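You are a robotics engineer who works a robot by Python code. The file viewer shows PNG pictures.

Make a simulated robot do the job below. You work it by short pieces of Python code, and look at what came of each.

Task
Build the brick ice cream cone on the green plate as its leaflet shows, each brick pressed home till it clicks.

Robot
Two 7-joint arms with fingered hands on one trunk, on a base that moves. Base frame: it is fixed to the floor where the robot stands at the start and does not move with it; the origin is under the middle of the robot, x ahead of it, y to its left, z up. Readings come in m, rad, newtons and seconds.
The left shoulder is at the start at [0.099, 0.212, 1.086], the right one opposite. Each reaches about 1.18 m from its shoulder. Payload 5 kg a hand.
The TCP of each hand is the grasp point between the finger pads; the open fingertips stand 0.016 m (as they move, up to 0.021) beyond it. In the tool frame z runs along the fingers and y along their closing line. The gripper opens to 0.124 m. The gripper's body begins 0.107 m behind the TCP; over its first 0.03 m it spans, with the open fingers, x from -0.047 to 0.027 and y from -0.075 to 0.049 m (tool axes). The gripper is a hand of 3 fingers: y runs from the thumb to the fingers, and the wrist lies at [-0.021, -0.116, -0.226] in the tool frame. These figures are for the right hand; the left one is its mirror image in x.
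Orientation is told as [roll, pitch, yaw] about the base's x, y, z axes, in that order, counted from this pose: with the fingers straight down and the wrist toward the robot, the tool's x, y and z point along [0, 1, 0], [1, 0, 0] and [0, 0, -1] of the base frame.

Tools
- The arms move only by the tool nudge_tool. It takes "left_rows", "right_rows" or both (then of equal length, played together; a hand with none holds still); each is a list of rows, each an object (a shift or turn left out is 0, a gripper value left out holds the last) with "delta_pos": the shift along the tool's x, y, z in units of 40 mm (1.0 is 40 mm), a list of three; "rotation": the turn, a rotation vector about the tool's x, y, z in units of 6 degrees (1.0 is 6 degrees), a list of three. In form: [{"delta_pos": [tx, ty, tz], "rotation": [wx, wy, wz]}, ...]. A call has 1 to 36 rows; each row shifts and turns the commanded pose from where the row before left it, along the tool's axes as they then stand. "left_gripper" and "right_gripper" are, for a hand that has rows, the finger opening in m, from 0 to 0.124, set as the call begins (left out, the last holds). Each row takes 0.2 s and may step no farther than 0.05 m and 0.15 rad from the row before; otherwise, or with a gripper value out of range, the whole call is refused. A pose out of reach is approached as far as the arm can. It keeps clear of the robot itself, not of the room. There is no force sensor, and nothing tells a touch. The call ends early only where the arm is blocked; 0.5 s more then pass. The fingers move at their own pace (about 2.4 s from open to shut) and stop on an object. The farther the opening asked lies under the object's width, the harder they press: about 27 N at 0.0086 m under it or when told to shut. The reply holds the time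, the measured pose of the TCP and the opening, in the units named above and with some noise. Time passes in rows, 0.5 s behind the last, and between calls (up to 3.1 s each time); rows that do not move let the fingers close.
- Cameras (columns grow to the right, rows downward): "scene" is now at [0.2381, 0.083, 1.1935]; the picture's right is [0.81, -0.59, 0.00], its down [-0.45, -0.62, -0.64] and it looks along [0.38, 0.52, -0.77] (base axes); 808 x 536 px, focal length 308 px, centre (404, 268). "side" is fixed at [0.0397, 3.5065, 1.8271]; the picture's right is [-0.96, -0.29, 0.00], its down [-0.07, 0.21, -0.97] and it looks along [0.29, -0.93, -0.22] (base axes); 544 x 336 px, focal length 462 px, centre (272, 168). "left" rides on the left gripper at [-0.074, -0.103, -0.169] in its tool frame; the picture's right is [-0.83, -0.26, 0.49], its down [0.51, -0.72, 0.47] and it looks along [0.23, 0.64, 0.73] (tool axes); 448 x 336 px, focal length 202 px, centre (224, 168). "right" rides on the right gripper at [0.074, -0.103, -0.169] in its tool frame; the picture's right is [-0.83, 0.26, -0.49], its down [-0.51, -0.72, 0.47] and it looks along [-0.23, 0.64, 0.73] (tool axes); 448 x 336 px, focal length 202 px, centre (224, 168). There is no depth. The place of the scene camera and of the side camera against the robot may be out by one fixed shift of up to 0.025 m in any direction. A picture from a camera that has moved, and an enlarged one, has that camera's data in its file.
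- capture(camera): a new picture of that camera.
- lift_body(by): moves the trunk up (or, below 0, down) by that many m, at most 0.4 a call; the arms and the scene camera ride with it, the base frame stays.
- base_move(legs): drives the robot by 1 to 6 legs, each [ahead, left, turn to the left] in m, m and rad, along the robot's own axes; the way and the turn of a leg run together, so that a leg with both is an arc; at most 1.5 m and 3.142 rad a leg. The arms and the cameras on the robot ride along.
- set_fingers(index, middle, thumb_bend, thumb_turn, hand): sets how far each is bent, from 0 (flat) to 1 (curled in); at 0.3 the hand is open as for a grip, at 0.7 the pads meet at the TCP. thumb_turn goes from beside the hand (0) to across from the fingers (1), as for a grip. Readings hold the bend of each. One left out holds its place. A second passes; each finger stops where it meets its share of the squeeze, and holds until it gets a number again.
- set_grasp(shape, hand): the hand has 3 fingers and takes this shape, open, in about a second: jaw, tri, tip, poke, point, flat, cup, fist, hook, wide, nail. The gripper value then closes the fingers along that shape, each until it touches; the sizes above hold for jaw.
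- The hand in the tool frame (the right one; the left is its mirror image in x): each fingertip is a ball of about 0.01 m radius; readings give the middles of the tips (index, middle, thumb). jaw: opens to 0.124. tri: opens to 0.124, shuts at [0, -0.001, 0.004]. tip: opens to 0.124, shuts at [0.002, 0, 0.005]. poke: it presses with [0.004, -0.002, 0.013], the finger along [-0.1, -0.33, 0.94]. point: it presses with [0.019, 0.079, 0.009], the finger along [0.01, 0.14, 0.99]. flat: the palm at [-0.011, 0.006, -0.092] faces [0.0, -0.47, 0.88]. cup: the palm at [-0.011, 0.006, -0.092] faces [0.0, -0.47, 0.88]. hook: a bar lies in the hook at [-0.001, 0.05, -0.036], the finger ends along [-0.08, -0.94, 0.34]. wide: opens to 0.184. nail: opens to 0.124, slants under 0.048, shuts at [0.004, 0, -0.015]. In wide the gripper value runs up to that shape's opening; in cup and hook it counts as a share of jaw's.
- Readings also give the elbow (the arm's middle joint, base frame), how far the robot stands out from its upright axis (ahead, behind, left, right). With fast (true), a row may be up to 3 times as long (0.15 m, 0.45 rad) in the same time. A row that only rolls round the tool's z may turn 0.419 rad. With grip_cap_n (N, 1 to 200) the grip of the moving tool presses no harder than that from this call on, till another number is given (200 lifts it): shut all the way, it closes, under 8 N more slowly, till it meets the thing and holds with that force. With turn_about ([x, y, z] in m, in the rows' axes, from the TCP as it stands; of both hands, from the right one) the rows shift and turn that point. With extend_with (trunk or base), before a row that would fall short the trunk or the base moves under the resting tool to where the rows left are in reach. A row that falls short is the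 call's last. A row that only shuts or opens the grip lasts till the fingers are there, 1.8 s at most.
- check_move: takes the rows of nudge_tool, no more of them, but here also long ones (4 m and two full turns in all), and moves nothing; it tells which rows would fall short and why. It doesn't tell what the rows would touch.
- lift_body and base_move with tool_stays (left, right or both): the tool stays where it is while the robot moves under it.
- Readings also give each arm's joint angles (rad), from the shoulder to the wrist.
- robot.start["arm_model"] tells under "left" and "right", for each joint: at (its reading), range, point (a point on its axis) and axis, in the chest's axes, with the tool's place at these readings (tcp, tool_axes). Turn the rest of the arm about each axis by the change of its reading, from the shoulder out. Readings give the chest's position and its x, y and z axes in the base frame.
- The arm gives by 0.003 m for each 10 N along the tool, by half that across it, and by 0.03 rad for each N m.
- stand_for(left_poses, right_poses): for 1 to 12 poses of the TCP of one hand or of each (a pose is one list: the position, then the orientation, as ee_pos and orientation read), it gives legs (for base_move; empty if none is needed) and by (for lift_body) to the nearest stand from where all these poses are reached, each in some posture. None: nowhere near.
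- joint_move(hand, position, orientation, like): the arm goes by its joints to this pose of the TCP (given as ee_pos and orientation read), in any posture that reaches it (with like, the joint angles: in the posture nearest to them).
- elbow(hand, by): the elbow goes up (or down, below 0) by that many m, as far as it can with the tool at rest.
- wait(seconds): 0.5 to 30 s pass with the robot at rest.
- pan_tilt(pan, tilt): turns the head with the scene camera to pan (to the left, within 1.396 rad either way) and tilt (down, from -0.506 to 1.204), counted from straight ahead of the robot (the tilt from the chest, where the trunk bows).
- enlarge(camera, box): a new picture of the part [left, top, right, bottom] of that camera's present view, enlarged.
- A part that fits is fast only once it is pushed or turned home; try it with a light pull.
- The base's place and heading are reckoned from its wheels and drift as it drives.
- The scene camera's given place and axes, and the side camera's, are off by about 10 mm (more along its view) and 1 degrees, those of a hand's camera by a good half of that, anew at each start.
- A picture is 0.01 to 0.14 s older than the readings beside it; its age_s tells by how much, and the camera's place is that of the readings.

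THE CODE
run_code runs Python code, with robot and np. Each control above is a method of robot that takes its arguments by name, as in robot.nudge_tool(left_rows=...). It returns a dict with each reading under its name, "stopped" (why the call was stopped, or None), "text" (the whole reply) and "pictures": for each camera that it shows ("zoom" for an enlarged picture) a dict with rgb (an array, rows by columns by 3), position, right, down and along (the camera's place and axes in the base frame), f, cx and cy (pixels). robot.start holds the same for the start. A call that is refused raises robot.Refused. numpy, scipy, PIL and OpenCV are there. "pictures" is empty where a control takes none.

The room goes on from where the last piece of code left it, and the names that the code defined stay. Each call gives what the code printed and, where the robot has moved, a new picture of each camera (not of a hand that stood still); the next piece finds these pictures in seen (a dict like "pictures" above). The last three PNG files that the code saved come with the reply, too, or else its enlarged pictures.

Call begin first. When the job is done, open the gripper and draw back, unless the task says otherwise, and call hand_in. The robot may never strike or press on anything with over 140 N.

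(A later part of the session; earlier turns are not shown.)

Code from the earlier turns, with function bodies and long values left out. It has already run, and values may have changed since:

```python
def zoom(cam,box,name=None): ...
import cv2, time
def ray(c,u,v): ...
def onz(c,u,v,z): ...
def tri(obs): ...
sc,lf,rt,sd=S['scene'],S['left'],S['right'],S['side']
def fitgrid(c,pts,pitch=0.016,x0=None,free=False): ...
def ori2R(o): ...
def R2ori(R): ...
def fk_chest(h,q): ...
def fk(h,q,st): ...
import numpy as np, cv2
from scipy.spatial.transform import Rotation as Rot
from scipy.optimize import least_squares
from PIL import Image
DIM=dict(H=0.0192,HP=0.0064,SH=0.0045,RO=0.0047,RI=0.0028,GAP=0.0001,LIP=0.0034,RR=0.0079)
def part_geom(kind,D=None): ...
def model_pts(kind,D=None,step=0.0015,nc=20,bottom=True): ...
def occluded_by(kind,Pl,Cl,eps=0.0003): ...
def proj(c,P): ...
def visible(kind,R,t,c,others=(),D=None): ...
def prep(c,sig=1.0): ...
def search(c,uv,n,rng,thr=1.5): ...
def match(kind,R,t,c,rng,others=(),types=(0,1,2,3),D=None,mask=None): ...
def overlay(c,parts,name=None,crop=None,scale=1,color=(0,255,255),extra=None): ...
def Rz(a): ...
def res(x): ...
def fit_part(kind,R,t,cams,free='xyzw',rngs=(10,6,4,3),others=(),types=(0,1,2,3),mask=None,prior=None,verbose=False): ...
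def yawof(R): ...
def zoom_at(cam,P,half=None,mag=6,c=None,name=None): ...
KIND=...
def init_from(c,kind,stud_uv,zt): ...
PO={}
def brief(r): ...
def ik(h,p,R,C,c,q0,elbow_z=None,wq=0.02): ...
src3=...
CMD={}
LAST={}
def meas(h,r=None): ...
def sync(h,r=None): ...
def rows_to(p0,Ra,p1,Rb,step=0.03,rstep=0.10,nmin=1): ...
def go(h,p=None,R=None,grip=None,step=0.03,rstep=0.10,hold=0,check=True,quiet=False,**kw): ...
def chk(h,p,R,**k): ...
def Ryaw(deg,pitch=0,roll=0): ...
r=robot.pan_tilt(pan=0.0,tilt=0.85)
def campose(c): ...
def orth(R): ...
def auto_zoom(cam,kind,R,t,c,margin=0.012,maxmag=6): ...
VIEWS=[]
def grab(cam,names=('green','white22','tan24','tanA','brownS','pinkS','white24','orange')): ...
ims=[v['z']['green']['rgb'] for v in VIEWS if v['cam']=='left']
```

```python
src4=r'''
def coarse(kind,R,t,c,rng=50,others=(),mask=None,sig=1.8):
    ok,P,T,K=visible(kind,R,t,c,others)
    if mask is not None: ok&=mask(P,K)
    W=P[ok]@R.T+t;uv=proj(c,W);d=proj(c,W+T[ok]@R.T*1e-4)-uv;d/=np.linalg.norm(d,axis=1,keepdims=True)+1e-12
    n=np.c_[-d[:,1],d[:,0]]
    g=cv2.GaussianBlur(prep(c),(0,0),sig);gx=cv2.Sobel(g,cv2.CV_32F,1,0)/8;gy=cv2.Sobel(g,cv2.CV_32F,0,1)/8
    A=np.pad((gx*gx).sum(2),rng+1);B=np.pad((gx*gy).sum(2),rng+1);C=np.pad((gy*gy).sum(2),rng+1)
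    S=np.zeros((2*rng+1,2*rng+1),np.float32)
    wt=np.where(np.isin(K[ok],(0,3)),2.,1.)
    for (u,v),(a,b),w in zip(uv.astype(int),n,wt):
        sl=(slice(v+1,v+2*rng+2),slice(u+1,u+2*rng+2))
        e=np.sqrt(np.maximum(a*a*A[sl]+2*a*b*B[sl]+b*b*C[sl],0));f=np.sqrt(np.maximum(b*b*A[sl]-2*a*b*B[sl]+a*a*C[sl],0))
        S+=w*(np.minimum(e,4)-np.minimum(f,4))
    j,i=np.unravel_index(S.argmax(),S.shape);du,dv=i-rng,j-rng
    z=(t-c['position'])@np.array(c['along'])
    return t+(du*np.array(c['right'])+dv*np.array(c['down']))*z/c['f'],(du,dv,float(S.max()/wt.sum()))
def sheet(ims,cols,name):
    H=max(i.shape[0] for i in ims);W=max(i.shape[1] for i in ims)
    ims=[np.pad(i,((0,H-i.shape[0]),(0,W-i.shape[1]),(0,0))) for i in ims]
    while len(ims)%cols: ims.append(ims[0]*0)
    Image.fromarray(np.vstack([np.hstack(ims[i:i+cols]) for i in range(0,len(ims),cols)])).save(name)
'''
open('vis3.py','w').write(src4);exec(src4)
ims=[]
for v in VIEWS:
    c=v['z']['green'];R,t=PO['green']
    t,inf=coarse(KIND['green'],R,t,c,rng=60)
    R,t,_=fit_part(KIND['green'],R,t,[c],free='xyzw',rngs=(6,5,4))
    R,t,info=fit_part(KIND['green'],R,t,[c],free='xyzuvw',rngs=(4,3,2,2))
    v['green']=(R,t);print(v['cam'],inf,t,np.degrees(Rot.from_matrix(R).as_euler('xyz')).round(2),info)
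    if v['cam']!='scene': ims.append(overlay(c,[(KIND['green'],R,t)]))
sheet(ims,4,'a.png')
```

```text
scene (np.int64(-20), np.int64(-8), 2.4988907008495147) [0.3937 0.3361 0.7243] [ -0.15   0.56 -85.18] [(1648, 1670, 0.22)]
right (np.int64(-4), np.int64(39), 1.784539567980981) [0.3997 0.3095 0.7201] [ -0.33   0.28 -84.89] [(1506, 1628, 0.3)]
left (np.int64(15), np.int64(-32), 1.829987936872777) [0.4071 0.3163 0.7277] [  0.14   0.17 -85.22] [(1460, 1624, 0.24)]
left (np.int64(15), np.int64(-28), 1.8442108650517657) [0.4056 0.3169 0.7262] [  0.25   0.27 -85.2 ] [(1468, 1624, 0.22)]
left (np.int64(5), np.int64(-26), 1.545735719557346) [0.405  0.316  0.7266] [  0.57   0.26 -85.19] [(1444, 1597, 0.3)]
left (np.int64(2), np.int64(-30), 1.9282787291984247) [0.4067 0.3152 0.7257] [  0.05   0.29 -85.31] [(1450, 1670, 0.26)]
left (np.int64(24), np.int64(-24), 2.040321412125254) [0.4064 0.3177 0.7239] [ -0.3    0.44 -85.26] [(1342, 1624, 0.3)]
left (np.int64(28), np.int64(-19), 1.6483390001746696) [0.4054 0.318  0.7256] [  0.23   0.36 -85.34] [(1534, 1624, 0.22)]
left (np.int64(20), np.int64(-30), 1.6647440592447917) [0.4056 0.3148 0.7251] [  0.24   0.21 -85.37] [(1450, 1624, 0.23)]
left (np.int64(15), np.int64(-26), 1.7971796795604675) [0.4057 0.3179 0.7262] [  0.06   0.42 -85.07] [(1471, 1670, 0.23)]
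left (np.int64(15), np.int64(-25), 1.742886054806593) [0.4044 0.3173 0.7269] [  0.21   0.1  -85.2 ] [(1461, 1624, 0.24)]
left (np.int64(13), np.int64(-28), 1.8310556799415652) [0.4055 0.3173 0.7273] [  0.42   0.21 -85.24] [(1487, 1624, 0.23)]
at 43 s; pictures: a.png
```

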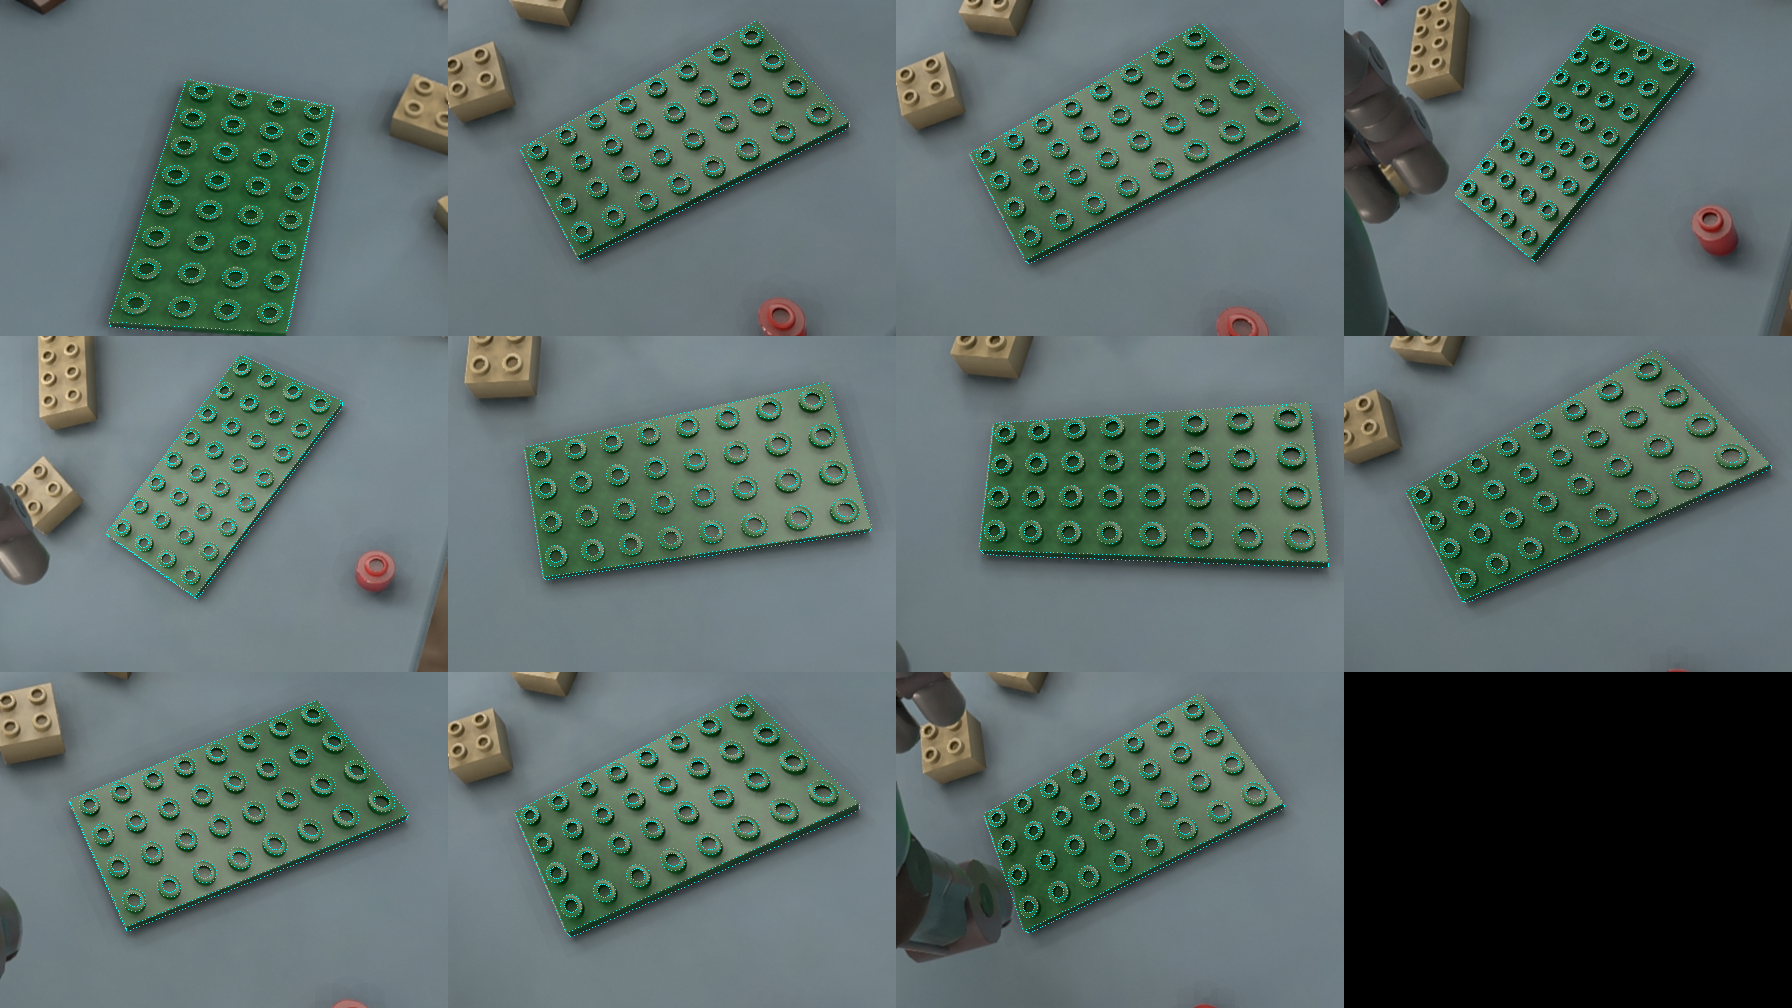

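```python
go('left',[0.27,0.47,0.92],Ryaw(10))
for p,a in [([0.52,0.24,0.86],(70,0,0)),([0.50,0.27,0.84],(50,0,0)),([0.48,0.25,0.84],(90,0,0)),([0.50,0.25,0.86],(70,-20,0)),([0.52,0.27,0.86],(70,15,0)),([0.50,0.25,0.85],(70,0,-18)),([0.50,0.25,0.85],(70,0,15)),([0.50,0.22,0.82],(105,-25,0)),([0.68,0.42,0.88],(90,-10,0))]:
    R=Ryaw(*a);t=chk('right',p,R)
    if 'every row' not in t: print(t);continue
    go('right',p,R,grip=0.06,hold=3);v=grab('right',names=('green','white22','tan24','tanA','brownS','pinkS','white24','orange','pink23','tanB'))
sheet([v['full']['rgb'] for v in VIEWS if v['cam']=='right'],4,'a.png')
```

```text
left at [0.2682 0.4697 0.9205] err mm [-1.8 -0.3  0.5] rot mrad [ 1.  1. -4.] open 0.0603 elbow [-0.258, 0.5494, 1.2929]
right at [0.5187 0.2386 0.8625] err mm [-1.3 -1.4  2.5] rot mrad [-5. -1. -2.] open 0.0594 elbow [0.6093, -0.3016, 1.0465]
right at [0.5009 0.2677 0.8394] err mm [ 0.9 -2.3 -0.6] rot mrad [ 2. -1. -4.] open 0.0599 elbow [0.6032, -0.2424, 0.9994]
right at [0.478  0.2502 0.8394] err mm [-2.   0.2 -0.6] rot mrad [ 3. -0. -2.] open 0.0599 elbow [0.6086, -0.295, 1.0436]
right at [0.4996 0.2493 0.8607] err mm [-0.4 -0.7  0.7] rot mrad [2. 0. 2.] open 0.0599 elbow [0.5865, -0.3571, 1.0214]
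right at [0.5178 0.2695 0.8621] err mm [-2.2 -0.5  2.1] rot mrad [2. 1. 2.] open 0.0599 elbow [0.6208, -0.2148, 1.0347]
right at [0.4988 0.2499 0.8503] err mm [-1.2 -0.1  0.3] rot mrad [-1. -0. -5.] open 0.0599 elbow [0.6112, -0.2289, 1.0207]
right at [0.499  0.2502 0.8511] err mm [-1.   0.2  1.1] rot mrad [-1.  4. -7.] open 0.0599 elbow [0.6058, -0.3235, 1.0464]
right at [0.498  0.2185 0.8201] err mm [-2.  -1.5  0.1] rot mrad [-1.  2. -5.] open 0.0599 elbow [0.5854, -0.4002, 1.083]
right at [0.6791 0.4191 0.8794] err mm [-0.9 -0.9 -0.6] rot mrad [ 6.  2. -0.] open 0.0599 elbow [0.6302, -0.1734, 1.0588]
at 64 s; pictures: scene, right, left, side, a.png
```

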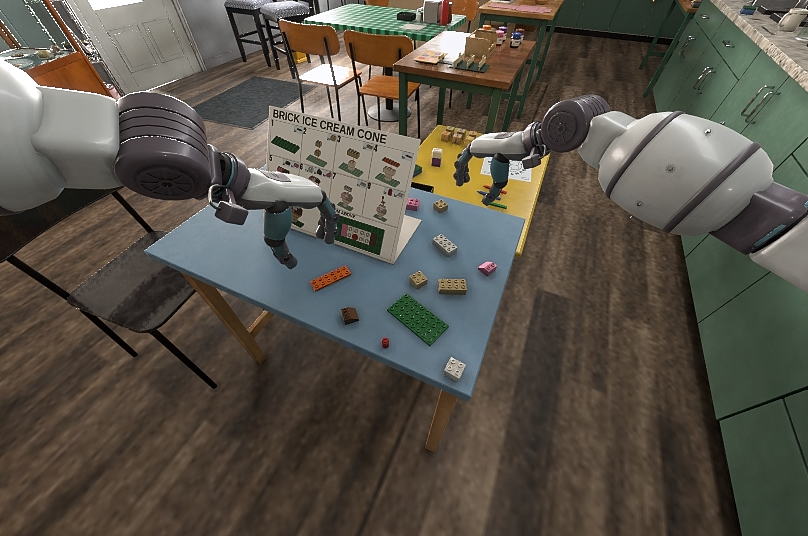

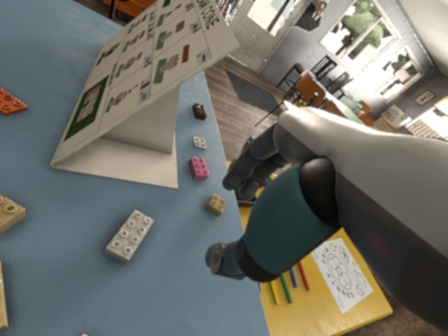

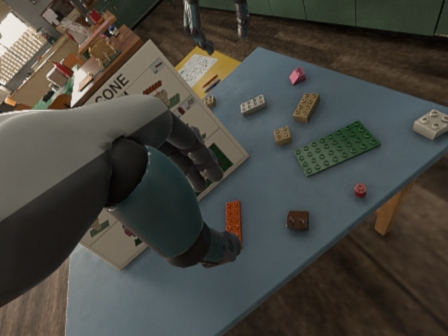

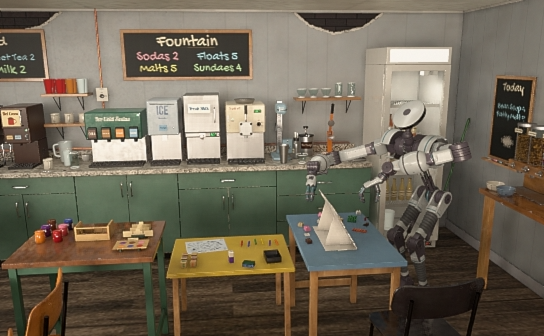

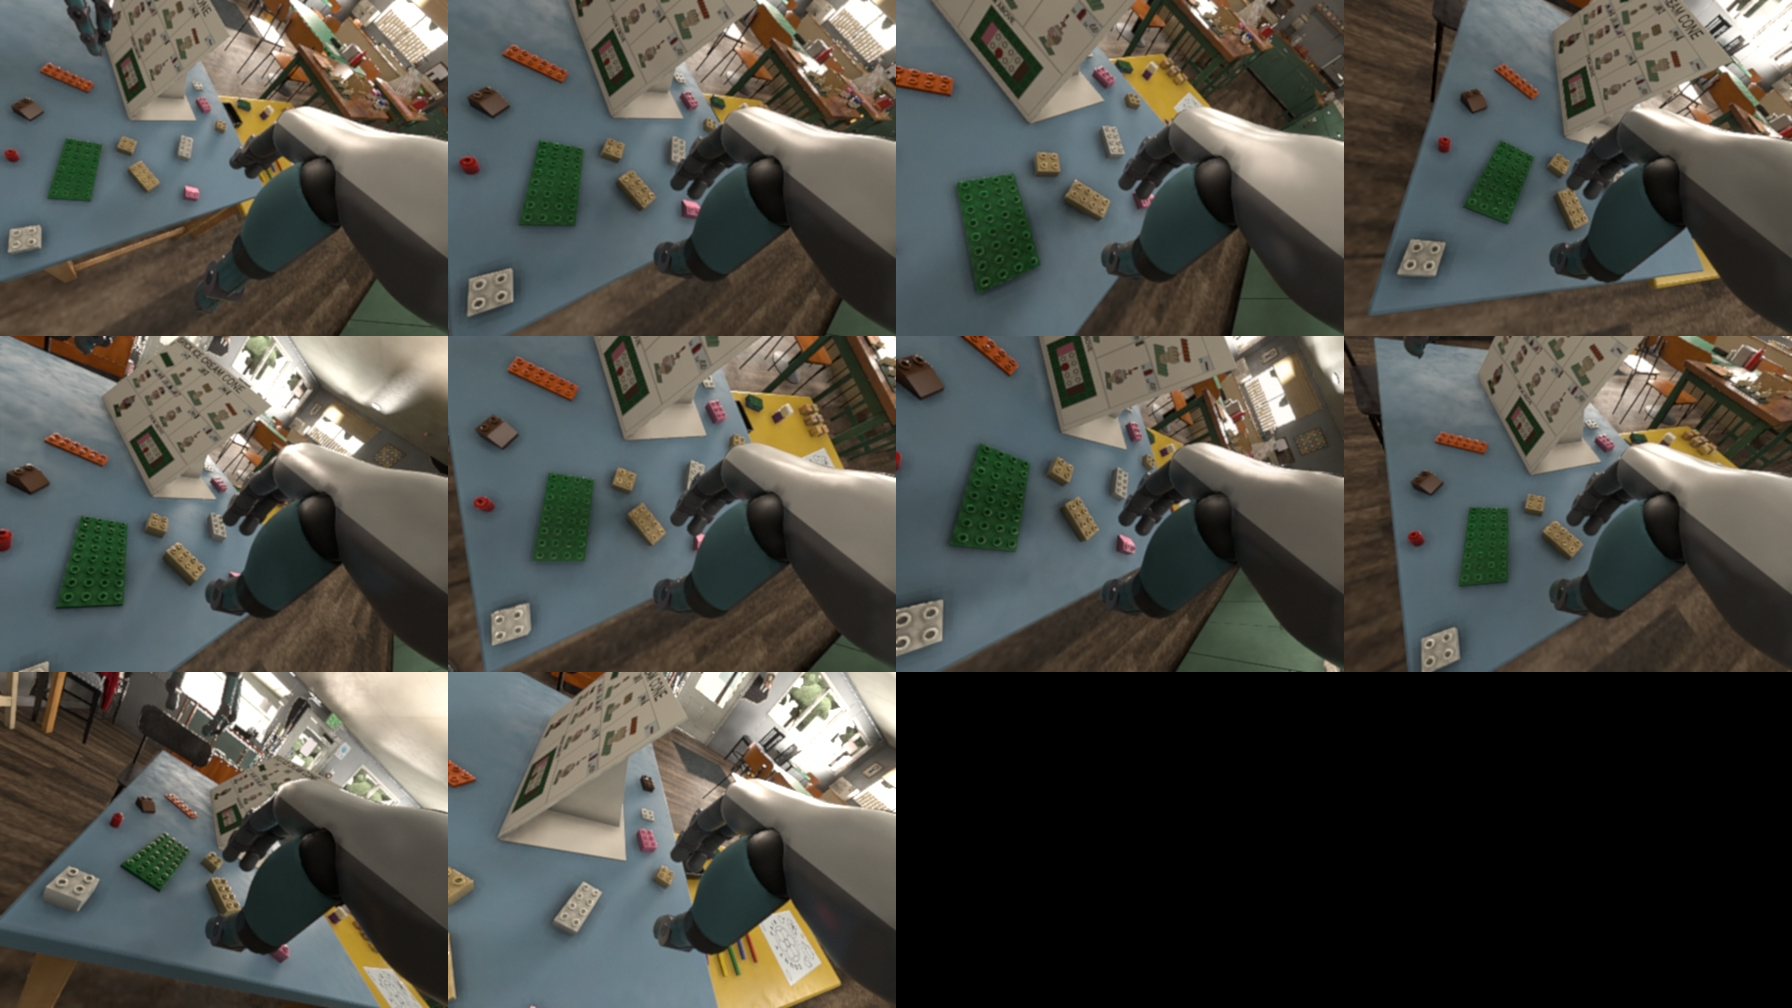

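```python
zbk=zoom('right',[150,95,250,190],'b.png')
def with_pose(c,p,Rc):
    d=dict(c);d['position']=p;d['right'],d['down'],d['along']=Rc.T;return d
# true camera poses in the frame of PO (plate fixed), from the plate fit
for k in PO: PO[k]=(PO[k][0],PO[k][1].copy())
ZT=0.7257
for k in PO:
    R,t=PO[k];cpos=np.array(sc['position']);h=part_geom(KIND[k])[2]
    top=t+[0,0,h];top=cpos+(top-cpos)*(ZT+h-cpos[2])/(top[2]-cpos[2]);PO[k]=(R,top-[0,0,h])
V=[v for v in VIEWS if 'green' in v['z']]
for v in V:
    c=v['z']['green']
    if 'green' not in v:
        R,t=PO['green'];t=t+[0.005,-0.015,0]
        t,inf=coarse(KIND['green'],R,t,c,rng=45)
        R,t,_=fit_part(KIND['green'],R,t,[c],free='xyzw',rngs=(6,5,4))
        R,t,info=fit_part(KIND['green'],R,t,[c],free='xyzuvw',rngs=(4,3,2,2))
        v['green']=(R,t);print(v['cam'],t,np.degrees(Rot.from_matrix(R).as_euler('xyz')).round(2),info)
    R,t=v['green'];A=PO['green'][0]@R.T;p,Rc=campose(c)
    v['true']=(A@(p-t)+PO['green'][1],A@orth(Rc))
def viewcam(v,n):
    prep(v['z'][n]);return with_pose(v['z'][n],*v['true'])
OBS=[]
for i,v in enumerate(V):
    s=''
    for n in v['z']:
        c=viewcam(v,n);R,t=PO[n]
        if n!='green':
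            try:
                t,inf=coarse(KIND[n],R,t,c,rng=14)
                R,t,info=fit_part(KIND[n],R,t,[c],free='xyzw',rngs=(4,3,2))
            except Exception as e: continue
            q=info[0][0]/max(1,info[0][1])
            if q<0.75 or info[0][1]<150: continue
            s+=' %s %.2f %s'%(n,q,((t-PO[n][1])*1000).round(1))
        OBS.append([i,n,match(KIND[n],R,t,c,2)])
    print(i,v['cam'],s)
```

```text
right [0.4007 0.3097 0.7198] [ -0.37   0.01 -84.95] [(1424, 1486, 0.24)]
right [0.3987 0.3088 0.7215] [ -0.96  -0.54 -84.97] [(1522, 1561, 0.26)]
right [0.4024 0.3108 0.7193] [ -0.38   0.14 -84.98] [(1517, 1563, 0.29)]
right [0.4017 0.3091 0.7186] [ -0.14  -0.26 -84.89] [(1432, 1505, 0.33)]
right [0.4028 0.3099 0.7219] [ -0.56  -0.27 -85.02] [(1428, 1490, 0.22)]
right [0.3994 0.3094 0.7213] [ -0.31  -0.24 -84.96] [(1499, 1631, 0.26)]
right [0.4008 0.3093 0.7195] [ -0.21   0.25 -84.95] [(1469, 1519, 0.25)]
right [0.4032 0.3123 0.7169] [  0.1    0.25 -84.92] [(1377, 1587, 0.46)]
0 scene  white22 0.92 [-1.1 -0.3  2.1] tan24 0.97 [-0.  -0.3  0.9] tanA 0.97 [-0.2 -0.5  0.7] brownS 0.86 [-0.2 -0.3 -0. ] pinkS 0.80 [ 1.3 -0.1  0.3] white24 0.98 [ 0.1 -0.7  0.8] orange 0.96 [-0.1 -1.7  0.3]
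1 right  white22 0.97 [ 0.4 -0.9  4.3] tan24 0.99 [ 0.5 -0.8  2.4] tanA 0.92 [ 0.2 -2.1  3.3] brownS 0.81 [-1.2  0.8 -2.2] pinkS 0.80 [ 1.7 -0.4  2.2] white24 0.97 [ 0.3 -1.8  3. ] orange 0.98 [-0.1 -1.4 -1.2]
2 left  white22 0.97 [-0.1  0.4 -0.4] tan24 0.91 [ 0.3 -0.   0.5] tanA 0.94 [ 0.1 -0.3  0.2] brownS 0.76 [-0.3 -1.2  1.8] pinkS 0.81 [-1.8  0.4  3.4] white24 0.87 [ 0.2 -0.5  1.2]
3 left  tan24 0.92 [ 0.3 -0.   0.4] tanA 0.95 [ 0.3 -0.3 -0. ] pinkS 0.78 [-1.1  0.2  2.3] white24 0.86 [ 0.4 -0.4  0.7] orange 0.82 [ 0.2 -1.5 -0.6]
4 left  white22 0.97 [-0.7  0.6  0.8] tan24 0.97 [ 0.4 -0.1  0.2] pinkS 0.81 [ 1.5 -0.3  0.1]
5 left  white22 0.88 [-0.5  0.9  0.7] tan24 0.92 [-0.5  0.1  1.6] tanA 0.79 [ 0.3 -0.4 -0.2] pinkS 0.79 [ 0.5 -0.   2.2] orange 0.82 [ 0.2 -2.1 -1.3]
6 left  white22 0.81 [-0.9  1.2  1.9] tan24 0.93 [-0.3 -0.1  1.8] tanA 0.94 [-0.3 -0.4  1.2] pinkS 0.75 [-2.2  0.1  5.1] white24 0.87 [-0.5 -0.8  2.8]
7 left  tan24 0.95 [0.4 0.  0.2] tanA 0.97 [ 0.1 -0.2  0.2] white24 0.96 [ 0.2 -0.4  0.5]
8 left  tan24 0.91 [ 0.1 -0.1  0.8] tanA 0.96 [ 0.  -0.2  0.5] brownS 0.84 [-0.3 -0.  -1.3] pinkS 0.76 [1.8 0.  0.3] white24 0.93 [-0.3 -0.6  1.8] orange 0.88 [-0.1 -1.7  0.3]
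9 left  white22 0.90 [-0.5  1.   0.9] tan24 0.88 [-0.2  0.2  1. ] tanA 0.85 [-0.1 -0.3  0.3] orange 0.97 [ 0.2 -1.9 -1. ]
10 left  tan24 0.95 [0.4 0.1 0.3] tanA 0.95 [ 0.3 -0.1  0. ] pinkS 0.76 [-0.7  0.3  1.9]
11 left  white22 0.98 [-0.4  0.4  0.6] tan24 0.94 [ 0.4 -0.1  0.3] tanA 0.83 [ 0.4 -0.1 -0. ]
12 right  white22 0.95 [-0.  -0.1  3. ] tan24 0.98 [ 0.1 -0.5  1.6] tanA 0.93 [ 0.  -0.6  0.8] brownS 0.83 [-0.9  0.6 -2. ] white24 0.88 [ 0.  -1.3  2. ] orange 0.92 [-0.1 -1.  -1.1] pink23 0.94 [-0.1 -2.1  1.1] tanB 0.86 [ 0.3 -1.7  1.7]
13 right  tan24 0.80 [-0.1 -0.3  2. ] tanA 0.89 [-0.2 -0.4  1.6] white24 0.87 [-0.9 -1.4  4.9] pink23 0.88 [-0.4 -2.   5.9] tanB 0.85 [ 1.5 -0.   5.1]
14 right  white22 0.93 [-0.2 -0.3  3.2] tan24 0.96 [ 0.3 -0.5  1.4] tanA 0.95 [ 0.1 -0.5  0.6] brownS 0.79 [-0.8  1.  -2.2] orange 0.95 [ 0.  -0.9 -1.5]
15 right  tan24 0.97 [ 0.3 -0.1  0.6] tanA 0.98 [ 0.2 -0.2  0.3] white24 0.92 [ 0.2 -1.   1.5] orange 0.91 [ 0.3 -0.8 -0.7]
16 right  white22 0.94 [0.  0.3 1.7] tan24 0.96 [-0.1 -0.4  2.5] tanA 0.89 [-0.2 -1.   2.4] brownS 0.80 [-1.   0.1 -1.6] orange 0.93 [-0.2 -1.1 -0.2] pink23 0.97 [-0.8 -2.8  4.2] tanB 0.78 [ 0.4 -1.3  3.8]
17 right  white22 0.88 [-0.4  0.2  1.2] tan24 0.93 [ 0.3 -0.1  0.4] tanA 0.98 [ 0.  -0.3  0.4] brownS 0.76 [-0.5  0.5 -1.1] pinkS 0.79 [ 2.9  0.4 -0.9] white24 0.99 [ 0.1 -0.7  0.9] pink23 0.87 [ 1.6  0.2 -0.5] tanB 0.80 [ 3.8  1.9 -1.4]
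18 right  white22 0.96 [ 0.2 -0.2  2.8] tan24 0.94 [ 0.4 -0.2  1.1] tanA 0.99 [-0.2 -1.2  1.8] brownS 0.81 [-1.4  1.1 -2.3] orange 0.96 [-0.2 -1.2 -0.9] pink23 0.94 [ 0.2 -1.3  0.1]
19 right  white22 0.89 [ 0.5 -2.   2.6] tan24 0.90 [ 1.  -1.4  1.1] tanA 0.88 [ 0.5 -1.1  0.3]
at 64 s; pictures: b.png
```

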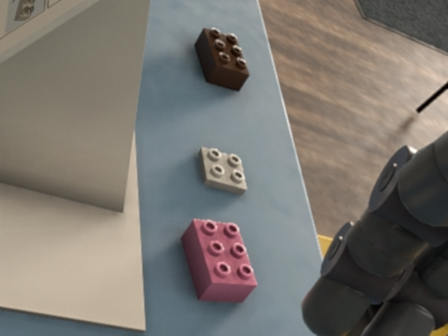

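```python
from scipy.sparse import lil_matrix
names=sorted({o[1] for o in OBS}-{'green'});dn=['H','HP','SH','RO','RI','GAP','LIP'];cams=['scene','left','right']
def bundle(use_intr=(1,1,1,1)):
    nv=len(V);npn=len(names)
    def unp(x):
        cv=x[:6*nv].reshape(nv,6);pv=x[6*nv:6*nv+3*npn].reshape(npn,3);dv=x[6*nv+3*npn:6*nv+3*npn+7];iv=x[-12:].reshape(3,4)
        D=dict(DIM)
        for k,d in zip(dn,dv): D[k]=DIM[k]+d*0.001
        P={n:(Rz(pv[j,2]*0.01)@PO[n][0],PO[n][1]+np.r_[pv[j,:2]*0.001,0]) for j,n in enumerate(names)};P['green']=PO['green']
        C=[(V[i]['true'][0]+cv[i,:3]*0.001,V[i]['true'][1]@Rot.from_rotvec(cv[i,3:]*0.003).as_matrix()) for i in range(nv)]
        return C,P,D,iv*np.array(use_intr)
    cache={}
    def res(x):
        C,P,D,iv=unp(x);key=tuple(D.values())
        if key not in cache: cache[key]={k:model_pts(k,D)[0] for k in set(KIND.values())}
        MP=cache[key];out=[]
        for i,n,m in OBS:
            c=V[i]['z'][n];X=(MP[KIND[n]][m[0]]@P[n][0].T+P[n][1]-C[i][0])@C[i][1];xy=X[:,:2]/X[:,2:]
            a=iv[cams.index(V[i]['cam'])]*0.01
            xy=xy*(1+a[0]+a[1]*(xy**2).sum(1,keepdims=True))+a[2:]
            out.append(((xy*c['f']+[c['cx'],c['cy']]-m[2])*m[3]).sum(1))
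        return np.concatenate(out+[x*0.01])
    N=6*nv+3*npn+7+12;M=sum(len(o[2][0]) for o in OBS)
    Sp=lil_matrix((M+N,N),dtype=bool);k=0
    for i,n,m in OBS:
        L=len(m[0]);Sp[k:k+L,6*i:6*i+6]=1
        if n!='green': j=6*nv+3*names.index(n);Sp[k:k+L,j:j+3]=1
        Sp[k:k+L,N-19:N-12]=1;j=N-12+4*cams.index(V[i]['cam']);Sp[k:k+L,j:j+4]=1;k+=L
    for j in range(N): Sp[M+j,j]=1
    from scipy.optimize._numdiff import approx_derivative,group_columns
    Sp=Sp.tocsr();gr=group_columns(Sp);x=np.zeros(N)
    for it in range(8):
        r=res(x);J=approx_derivative(res,x,method='2-point',abs_step=1e-4,f0=r,sparsity=(Sp,gr))
        w=1/(1+(r/(3 if it==0 else 0.6))**2);w[M:]=1
        Jw=J.multiply(w[:,None]).tocsr();x=x-np.linalg.solve((J.T@Jw).toarray(),Jw.T@r)
    r=res(x);return unp(x),np.median(np.abs(r[:M])),np.mean(np.log1p((r[:M]/0.6)**2))
t0=time.time()
for ui in[(0,0,0,0),(1,1,1,1)]:
    (C,P,D,iv),md,cost=bundle(ui);print(ui,md,cost,{k:round(v*1000,2) for k,v in D.items()});print(iv,time.time()-t0)
```

```text
(0, 0, 0, 0) 0.25853690570534604 0.3656089991211488 {'H': np.float64(18.86), 'HP': np.float64(5.99), 'SH': np.float64(4.26), 'RO': np.float64(4.69), 'RI': np.float64(2.77), 'GAP': np.float64(0.22), 'LIP': np.float64(3.56), 'RR': 7.9}
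[[0. 0. 0. 0.]
 [0. 0. 0. 0.]
 [0. 0. 0. 0.]] 22.78196907043457
(1, 1, 1, 1) 0.2561176541329057 0.36335966779344625 {'H': np.float64(18.86), 'HP': np.float64(6.0), 'SH': np.float64(4.26), 'RO': np.float64(4.68), 'RI': np.float64(2.77), 'GAP': np.float64(0.23), 'LIP': np.float64(3.57), 'RR': 7.9}
[[ 0.242   0.087   0.0105 -0.1319]
 [ 0.3759  0.0164 -0.302  -0.1574]
 [ 0.0831  0.1288 -0.0881 -0.1088]] 31.452945947647095
at 64 s; pictures: none, as the robot has not moved
```

```python
(C,P,D,iv),md,cost=bundle((0,0,0,0))
def handeye(sel,getpose):
    # world = A*(plate frame); true cam = pose * X
    def unp(x): return Rot.from_rotvec(x[:3]).as_matrix(),x[3:6],Rot.from_rotvec(x[6:9]).as_matrix(),x[9:12]
    g=PO['green'][1]
    def res(x):
        RA,tA,RX,tX=unp(x);o=[]
        for i in sel:
            p,R=getpose(V[i]);pt=RA@(C[i][0]-g)+g+tA;Rt=RA@C[i][1]
            pp=p+R@tX;Rp=R@RX
            # error told at a point 0.2 m ahead of the camera
            o+=[((pp+Rp[:,2]*0.2)-(pt+Rt[:,2]*0.2))*1000,Rot.from_matrix(Rp@Rt.T).as_rotvec()*500]
        return np.concatenate(o)
    p,R=getpose(V[sel[0]]);pc,Rc=campose(V[sel[0]]['full'])
    s=least_squares(res,np.r_[np.zeros(6),Rot.from_matrix(orth(R.T@Rc)).as_rotvec(),R.T@(pc-p)])
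    e=s.fun.reshape(-1,6);return s.x,e
for h in('left','right'):
    sel=[i for i,v in enumerate(V) if v['cam']==h]
    for nm,gp in[('cam',lambda v:(campose(v['full'])[0],orth(campose(v['full'])[1]))),('meas',lambda v:meas(h,v['r'])),('cmd',lambda v:v['cmd'])]:
        x,e=handeye(sel,gp);print(h,nm,x,'rms mm',np.sqrt((e[:,:3]**2).mean(0)).round(2),'mrad',(2*np.sqrt((e[:,3:]**2).mean(0))).round(2))
```

```text
left cam [ 0. -0.  0.  0. -0.  0.  0.  0.  0. -0.  0. -0.] rms mm [ 7.85 12.71  1.25] mrad [ 6.16  7.06 10.08]
left meas [ 0.0009  0.0001  0.0051  0.0045 -0.0121 -0.005  -0.5441 -0.8451 -2.5163 -0.0723 -0.1053 -0.1646] rms mm [0.41 0.27 0.65] mrad [1.05 0.88 1.21]
left cmd [ 0.0007  0.0059 -0.0007  0.0026 -0.0129 -0.0057 -0.5391 -0.8387 -2.5116 -0.0724 -0.1064 -0.1639] rms mm [0.87 0.88 1.09] mrad [1.16 1.5  1.66]
right cam [ 0.  0.  0.  0. -0. -0. -0. -0.  0. -0. -0.  0.] rms mm [ 5.72 17.25  5.25] mrad [ 1.95  1.75 14.8 ]
right meas [-0.0003 -0.0013  0.0077  0.0042 -0.0126 -0.0056 -0.5627  0.8526  2.5217  0.0778 -0.0985 -0.1678] rms mm [0.44 0.51 0.43] mrad [0.51 0.61 1.32]
right cmd [ 0.0005 -0.0016  0.0111  0.0054 -0.0109 -0.006  -0.5622  0.8535  2.5208  0.0778 -0.0977 -0.168 ] rms mm [0.66 0.58 0.78] mrad [2.97 1.79 2.02]
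at 64 s; pictures: none, as the robot has not moved
```

```python
def gn(res,x0,it=8,eps=1e-6):
    x=np.array(x0,float)
    for _ in range(it):
        r=res(x);J=np.stack([(res(x+eps*e)-r)/eps for e in np.eye(len(x))],1)
        x=x-np.linalg.lstsq(J,r,rcond=None)[0]
    r=res(x);return x,r,J
g=PO['green'][1]
def he_joint(getpose,tilt=True,wrot=500):
    def res(x):
        RA=Rot.from_rotvec(x[:3]*[tilt,tilt,1]).as_matrix();tA=x[3:6];o=[]
        for i,v in enumerate(V):
            if v['cam']=='scene': continue
            y=x[6:12] if v['cam']=='left' else x[12:18]
            p,R=getpose(v);pt=RA@(C[i][0]-g)+g+tA;Rt=RA@C[i][1]
            pp=p+R@y[3:];Rp=R@Rot.from_rotvec(y[:3]).as_matrix()
            o+=[((pp+Rp[:,2]*0.2)-(pt+Rt[:,2]*0.2))*1000,Rot.from_matrix(Rp@Rt.T).as_rotvec()*wrot]
        return np.concatenate(o)
    x0=[np.zeros(6)]
    for h in('left','right'):
        v=[v for v in V if v['cam']==h][0];p,R=getpose(v);pc,Rc=campose(v['full']);x0+=[Rot.from_matrix(orth(R.T@Rc)).as_rotvec(),R.T@(pc-p)]
    x,r,J=gn(res,np.concatenate(x0));e=r.reshape(-1,6);sd_=np.sqrt(np.diag(np.linalg.pinv(J.T@J)))*r.std()
    return x,e,sd_
GP={'cam':lambda v:(campose(v['full'])[0],orth(campose(v['full'])[1])),'meas':lambda v:meas(v['cam'],v['r']),'cmd':lambda v:v['cmd']}
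HE={}
for nm,gp in GP.items():
    x,e,sd_=he_joint(gp,tilt=False);HE[nm]=x
    print(nm,x.reshape(3,6),'\nsd',sd_.reshape(3,6),'\nrms mm',np.sqrt((e[:,:3]**2).mean(0)).round(2),'mrad',(2*np.sqrt((e[:,3:]**2).mean(0))).round(2))
    if nm=='cam': print(e.round(2))
```

```text
cam [[ 0.     -0.      0.0075  0.0053 -0.0123 -0.0058]
 [-0.0035  0.0091  0.0002  0.0018  0.0048  0.0032]
 [-0.0026  0.0047  0.0054 -0.0013 -0.0049  0.0039]] 
sd [[0.     0.     0.001  0.0004 0.0004 0.0006]
 [0.0006 0.0006 0.0008 0.0005 0.0005 0.0005]
 [0.0006 0.0006 0.0008 0.0005 0.0005 0.0005]] 
rms mm [0.56 0.64 0.56] mrad [0.65 1.01 0.81]
[[-0.11  0.21  0.7   0.18 -0.08  0.6 ]
 [ 1.15 -0.84  0.77 -0.18 -0.04  0.25]
 [-0.01  0.39  0.02 -0.02 -0.07  0.27]
 [-0.48  0.93 -0.09  0.5  -0.53 -0.16]
 [-0.    0.58 -0.37 -0.01  0.21 -0.19]
 [-0.16 -1.   -1.19 -0.36  0.2   0.18]
 [ 0.47 -0.43 -0.37 -0.18 -0.37 -0.83]
 [-0.58 -0.71 -0.27  0.3  -0.23  0.03]
 [ 0.13 -0.59 -0.02 -0.    0.25  0.36]
 [ 0.23  1.04  0.45 -0.14  0.66  0.16]
 [ 0.02  0.95  1.28  0.04 -0.46 -0.12]
 [-0.16  0.25 -0.59 -0.26 -0.19 -0.27]
 [-0.17 -0.92  0.27 -0.28  0.31 -0.17]
 [-0.52  0.56 -0.79 -0.03  0.18 -0.67]
 [ 0.22  0.17  0.15 -0.68 -0.88  0.  ]
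 [ 1.53 -0.01  0.11 -0.38 -1.12 -0.39]
 [-0.89  0.09  0.01  0.32  0.64  0.3 ]
 [-0.37 -0.72 -0.3   0.67 -0.2  -0.01]
 [-0.31  0.04  0.21 -0.38  0.98  0.91]]
meas [[ 0.      0.      0.0066  0.0045 -0.0123 -0.0052]
 [-0.5437 -0.8454 -2.518  -0.0724 -0.1054 -0.1644]
 [-0.5618  0.8528  2.5234  0.0774 -0.0982 -0.1681]] 
sd [[0.     0.     0.001  0.0004 0.0004 0.0006]
 [0.0007 0.0004 0.0009 0.0004 0.0004 0.0006]
 [0.0008 0.0005 0.0009 0.0004 0.0004 0.0006]] 
rms mm [0.43 0.41 0.57] mrad [0.89 0.88 1.21]
cmd [[ 0.      0.      0.0074  0.0047 -0.0116 -0.0061]
 [-0.5436 -0.8459 -2.5178 -0.072  -0.1061 -0.1627]
 [-0.5626  0.8524  2.5249  0.0785 -0.0983 -0.168 ]] 
sd [[0.     0.     0.002  0.0008 0.0007 0.0011]
 [0.0013 0.0009 0.0019 0.0009 0.0008 0.0012]
 [0.0015 0.0009 0.0018 0.0009 0.0008 0.0011]] 
rms mm [0.93 0.86 0.83] mrad [2.73 1.86 1.8 ]
at 64 s; pictures: none, as the robot has not moved
```

```python
xw=(HE['cam'][:6]+HE['meas'][:6])/2
RA=Rz(xw[2]);tA=xw[3:6]
POW={n:(RA@P[n][0],RA@(P[n][1]-g)+g+tA) for n in P}
POW['red']=(np.eye(3),RA@(PO['red'][1]-g)+g+tA)
PO0=PO;PO=POW;DIM.update({k:float(v) for k,v in D.items()});DIM['RR']=0.0077
ZT=PO['green'][1][2];print('ZT',ZT)
XC={'left':HE['cam'][6:12],'right':HE['cam'][12:18]};XM={'left':HE['meas'][6:12],'right':HE['meas'][12:18]}
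p0,Rc0=campose(V[0]['full']);Rc0=orth(Rc0);pt=RA@(C[0][0]-g)+g+tA;Rt=RA@C[0][1]
XC['scene']=np.r_[Rot.from_matrix(Rc0.T@Rt).as_rotvec(),Rc0.T@(pt-p0)];print(XC['scene'])
src5=r'''
def calpose(cam,c,r=None):
    p,R=campose(c);R=orth(R);y=XC[cam];p1=p+R@y[3:];R1=R@Rot.from_rotvec(y[:3]).as_matrix()
    if cam in XM and r is not None:
        p,R=meas(cam,r);y=XM[cam];p2=p+R@y[3:];R2=R@Rot.from_rotvec(y[:3]).as_matrix()
        return (p1+p2)/2,orth(R1+R2)
    return p1,R1
def tool_from_cam(h,p,Rc):
    y=XM[h];R=Rc@Rot.from_rotvec(y[:3]).as_matrix().T;return p-R@y[3:],R
def snap(cam):
    c=robot.capture(camera=cam)['pictures'][cam];return with_pose(c,*calpose(cam,c,LAST['r']))
def zat(cam,c,P,mag=6):
    z=zoom_at(cam,np.array(P),mag=mag,c=c);prep(z);return with_pose(z,*campose(c))
def observer(h,target,az,el,dist,px=(90,130),roll=0):
    """tool pose that puts target at pixel px, seen along azimuth az, elevation el (deg, down)"""
    az,el=np.radians([az,el]);d=np.array([np.cos(az)*np.cos(el),np.sin(az)*np.cos(el),-np.sin(el)])
    rt_=np.array([np.sin(az),-np.cos(az),0]);dn_=np.cross(d,rt_)
    B=np.array([rt_,dn_,d]).T@Rz(np.radians(roll))
    e=np.array([(px[0]-224)/202,(px[1]-168)/202,1]);e/=np.linalg.norm(e)
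    ax=np.cross(e,[0,0,1]);Q=Rot.from_rotvec(ax/np.linalg.norm(ax)*np.arccos(e[2])).as_matrix()
    return tool_from_cam(h,np.array(target)-d*dist,B@Q)
def arm_pred(h,p,R):
    st=LAST['r'];q,e,P,m=ik(h,np.array(p),R,np.array(st['chest axes']).T,np.array(st['chest position']),np.array(st[h+'_joint angles']))
    return 'err %.2f margin %.2f elbow %s wrist %s'%(e,m,P[3].round(2),P[5].round(2))
'''
open('vis4.py','w').write(src5);exec(src5)
cb=with_pose(zbk,*calpose('right',zbk,LAST['r']));prep(cb)
PO['whiteP']=init_from(cb,KIND['whiteP'],{0:(218,169),1:(215,153),2:(238,175),3:(235,158)},ZT)
PO['brown23']=init_from(cb,KIND['brown23'],{0:(214,32),1:(232,37),4:(224,57),5:(241,62)},ZT)
for n in('whiteP','brown23'):
    R,t,info=fit_part(KIND[n],*PO[n],[cb],free='xyw',rngs=(3,2,2));PO[n]=(R,t);print(info)
for n in PO: print(n,PO[n][1],round(np.degrees(yawof(PO[n][0])),1))
overlay(cb,[(KIND[n],*PO[n]) for n in('whiteP','brown23','pink23')],'a.png',scale=2)
for roll in(-30,0,30,60):
    p,R=observer('right',[0.40,0.33,0.85],94,10,0.25,roll=roll);print(roll,p,np.degrees(R2ori(R)).round(0),arm_pred('right',p,R))
```

```text
ZT 0.7202315829718203
[-0.0054  0.009  -0.0028  0.0126  0.0068 -0.0021]
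[(210, 277, 0.56)]
[(250, 408, 0.6)]
brownS [0.2928 0.418  0.7202] -20.8
orange [0.3212 0.5395 0.7202] -8.3
pink23 [0.6614 0.6185 0.7202] -57.2
pinkS [0.632  0.3038 0.7202] 87.4
tan24 [0.5203 0.321  0.7202] -43.4
tanA [0.4739 0.3891 0.7202] -7.9
tanB [0.7218 0.5515 0.7202] -6.9
white22 [0.3726 0.181  0.7202] 17.2
white24 [0.6084 0.4283 0.7202] -94.8
green [0.4013 0.316  0.7202] -85.4
red [0.3083 0.3136 0.7202] 0.0
whiteP [0.6409 0.7099 0.7202] 24.8
brown23 [0.6006 0.8329 0.7202] -59.9
-30 [0.5442 0.2469 0.8564] [ -3. -48.  77.] err 0.00 margin 0.28 elbow [ 0.57 -0.41  1.05] wrist [0.5  0.01 0.92]
0 [0.5216 0.2335 0.7898] [ 30. -32.  49.] err 0.00 margin 0.33 elbow [ 0.58 -0.4   1.07] wrist [ 0.49 -0.    0.88]
30 [0.4682 0.2216 0.7436] [50. -9. 37.] err 0.00 margin 0.28 elbow [ 0.58 -0.39  1.05] wrist [ 0.47 -0.01  0.85]
60 [0.3982 0.2143 0.7302] [65. 17. 33.] err 0.00 margin 0.25 elbow [ 0.59 -0.37  1.06] wrist [ 0.44 -0.01  0.84]
at 64 s; pictures: a.png
```

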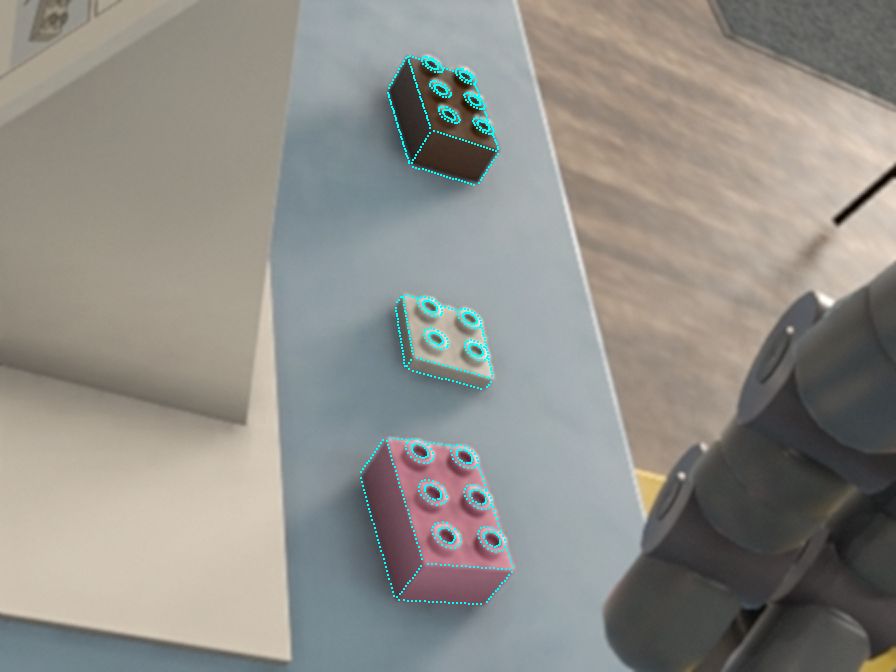

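```python
go('right',[0.58,0.27,0.90],Ryaw(80,-20))
p,R=observer('right',[0.40,0.33,0.85],94.6,3,0.25,roll=-25);go('right',p,R,grip=0.03)
r=go('left',[0.40,0.33,0.85],Ryaw(4.6),grip=0.031,hold=5);print(r['left_fingertips'],r['left_bend'])
c=snap('right');pm,Rm=meas('left')
def tipview(name,mag=3.5):
    c=snap('right');pm,Rm=meas('left');z=zat('right',c,pm+[0,0,0.01],mag=mag)
    im=cv2.resize((255*(z['rgb']/255.)**0.6).astype(np.uint8),None,fx=2,fy=2,interpolation=cv2.INTER_CUBIC)
    for tp in LAST['r']['left_fingertips']:
        u,v=proj(z,pm+Rm@tp)*2;cv2.drawMarker(im,(int(u),int(v)),(255,0,255),cv2.MARKER_CROSS,12,1)
    for zz in(-0.01,0,0.01,0.015):
        a=proj(z,np.array([pm+Rm@[0,-0.016,zz],pm+Rm@[0,0.016,zz]]))*2;cv2.line(im,tuple(a[0].astype(int)),tuple(a[1].astype(int)),(0,255,255),1)
    if name: Image.fromarray(im).save(name)
    return im
tipview('a.png');
```

```text
right at [0.5793 0.2686 0.8986] err mm [-0.7 -1.4 -1.4] rot mrad [-1. -4. -1.] open 0.0599 elbow [0.6023, -0.3586, 1.0791]
right at [0.5427 0.244  0.8326] err mm [-1.  -3.5 -0.5] rot mrad [-1.  0. -4.] open 0.0301 elbow [0.4493, -0.4418, 0.8993]
left at [0.3969 0.3278 0.8487] err mm [-3.1 -2.2 -1.3] rot mrad [-0.  1.  2.] open 0.0303 elbow [-0.0617, 0.5611, 1.2514]
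[[-0.0077, 0.0255, 0.005], [0.0147, 0.0245, 0.004], [-0.0002, -0.0263, 0.0034]] [0.6, 0.6, 0.61, 1.0]
at 70 s; pictures: scene, right, left, side, a.png
```

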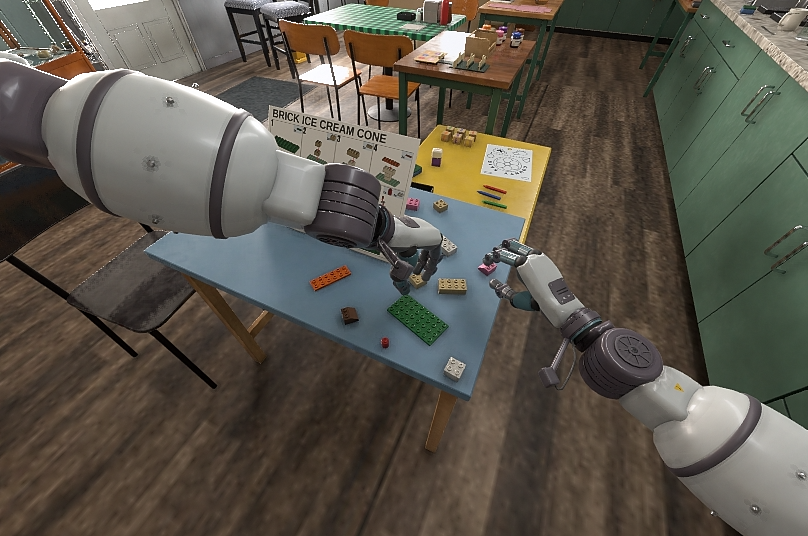

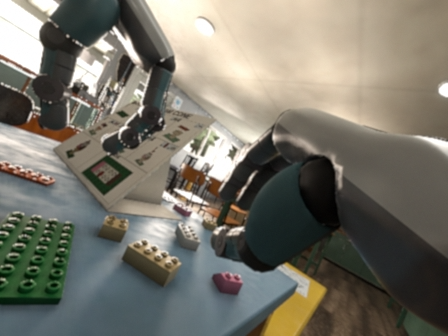

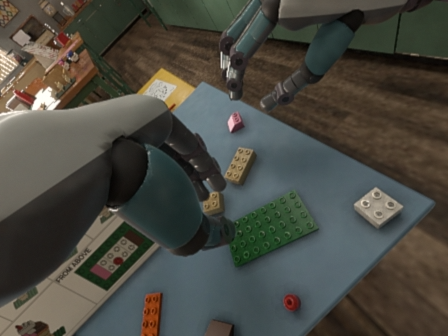

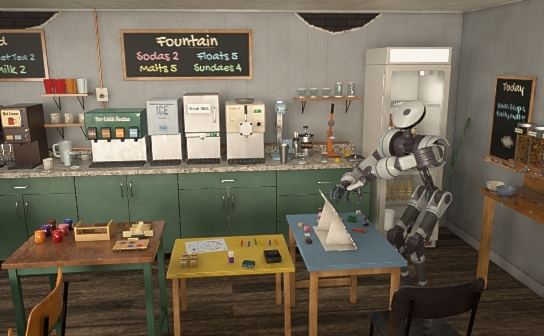

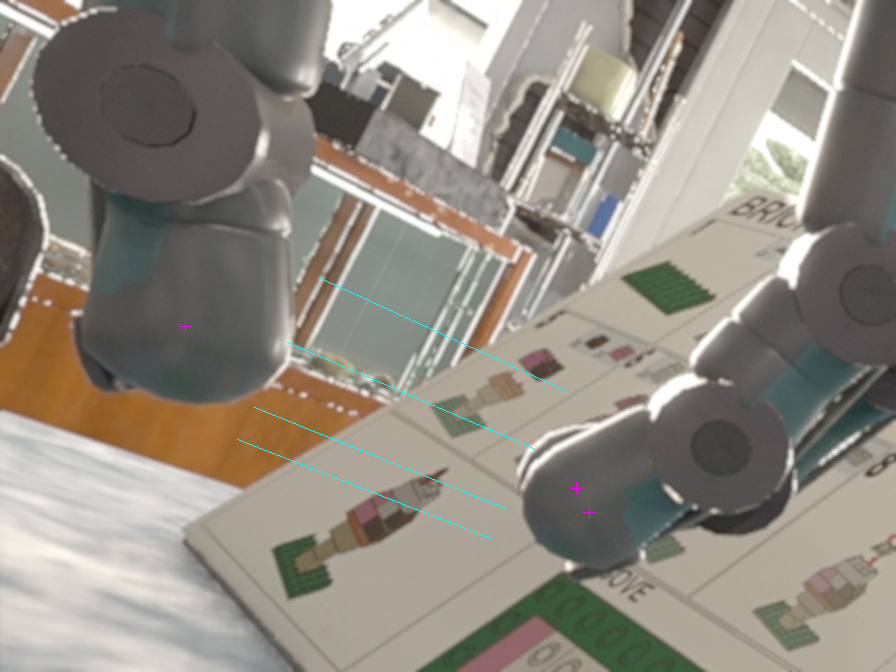

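```python
src6=r'''
def rect(z,target,f=None,size=(800,600),gamma=0.7,half=0.06):
    p,Rc=campose(z);d=np.array(target)-p;L=np.linalg.norm(d);d/=L
    r_=np.cross(d,[0,0,1]);r_/=np.linalg.norm(r_);B=np.array([r_,np.cross(d,r_),d]).T
    f=f or size[0]/2/(half/L)
    K1=np.array([[z['f'],0,z['cx']-.5],[0,z['f'],z['cy']-.5],[0,0,1]]);K2=np.array([[f,0,size[0]/2-.5],[0,f,size[1]/2-.5],[0,0,1]])
    im=cv2.warpPerspective(z['rgb'],K1@Rc.T@B@np.linalg.inv(K2),size,flags=cv2.INTER_CUBIC|cv2.WARP_INVERSE_MAP)
    im=(255*(im/255.)**gamma).astype(np.uint8)
    return dict(rgb=im,position=p,right=B[:,0],down=B[:,1],along=B[:,2],f=f,cx=size[0]/2,cy=size[1]/2)
def look(cam,target,half=0.05,size=(720,540)):
    c=snap(cam);L=np.linalg.norm(np.array(target)-c['position']);u,v=proj(c,np.array(target))
    z=(np.array(target)-c['position'])@c['along'];W=c['rgb'].shape[1]
    mag=float(np.clip(W/(2.1*half*c['f']/z*(L/z)**0.5),1.2,6))
    return rect(zat(cam,c,target,mag),target,half=half,size=size)
def grasp_pose(n,yaw_near,h_ball,xoff=0.002,along=0.0,sym=180):
    R,t=PO[n];y=np.degrees(yawof(R))+90;y=y+sym*np.round((yaw_near-y)/sym)
    Rt=Ryaw(y);return t+[0,0,h_ball+0.004]-Rt[:,0]*xoff+R[:,0]*along,Rt
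'''
open('vis5.py','w').write(src6);exec(src6)
p,R=observer('right',[0.41,0.32,0.745],94.6,22,0.25,roll=-35);print(p,np.degrees(R2ori(R)),arm_pred('right',p,R),'thumb',p+R@[0,-0.03,0.005])
print(chk('right',p,R))
pg,Rg=grasp_pose('tanA',0,0.0145,sym=90);print(pg,np.degrees(R2ori(Rg)))
```

```text
[0.5547 0.2463 0.7818] [-12.9551 -37.3446  85.4083] err 0.00 margin 0.37 elbow [ 0.54 -0.41  0.98] wrist [0.51 0.02 0.89] thumb [0.5542 0.2253 0.7597]
every row is in reach
right fingertips at the last pose, as now bent (base frame): [[0.549, 0.269, 0.791], [0.571, 0.265, 0.796], [0.553, 0.227, 0.763]]
[0.4736 0.3871 0.7387] [ 0.      0.     -7.8672]
at 70 s; pictures: scene, side
```

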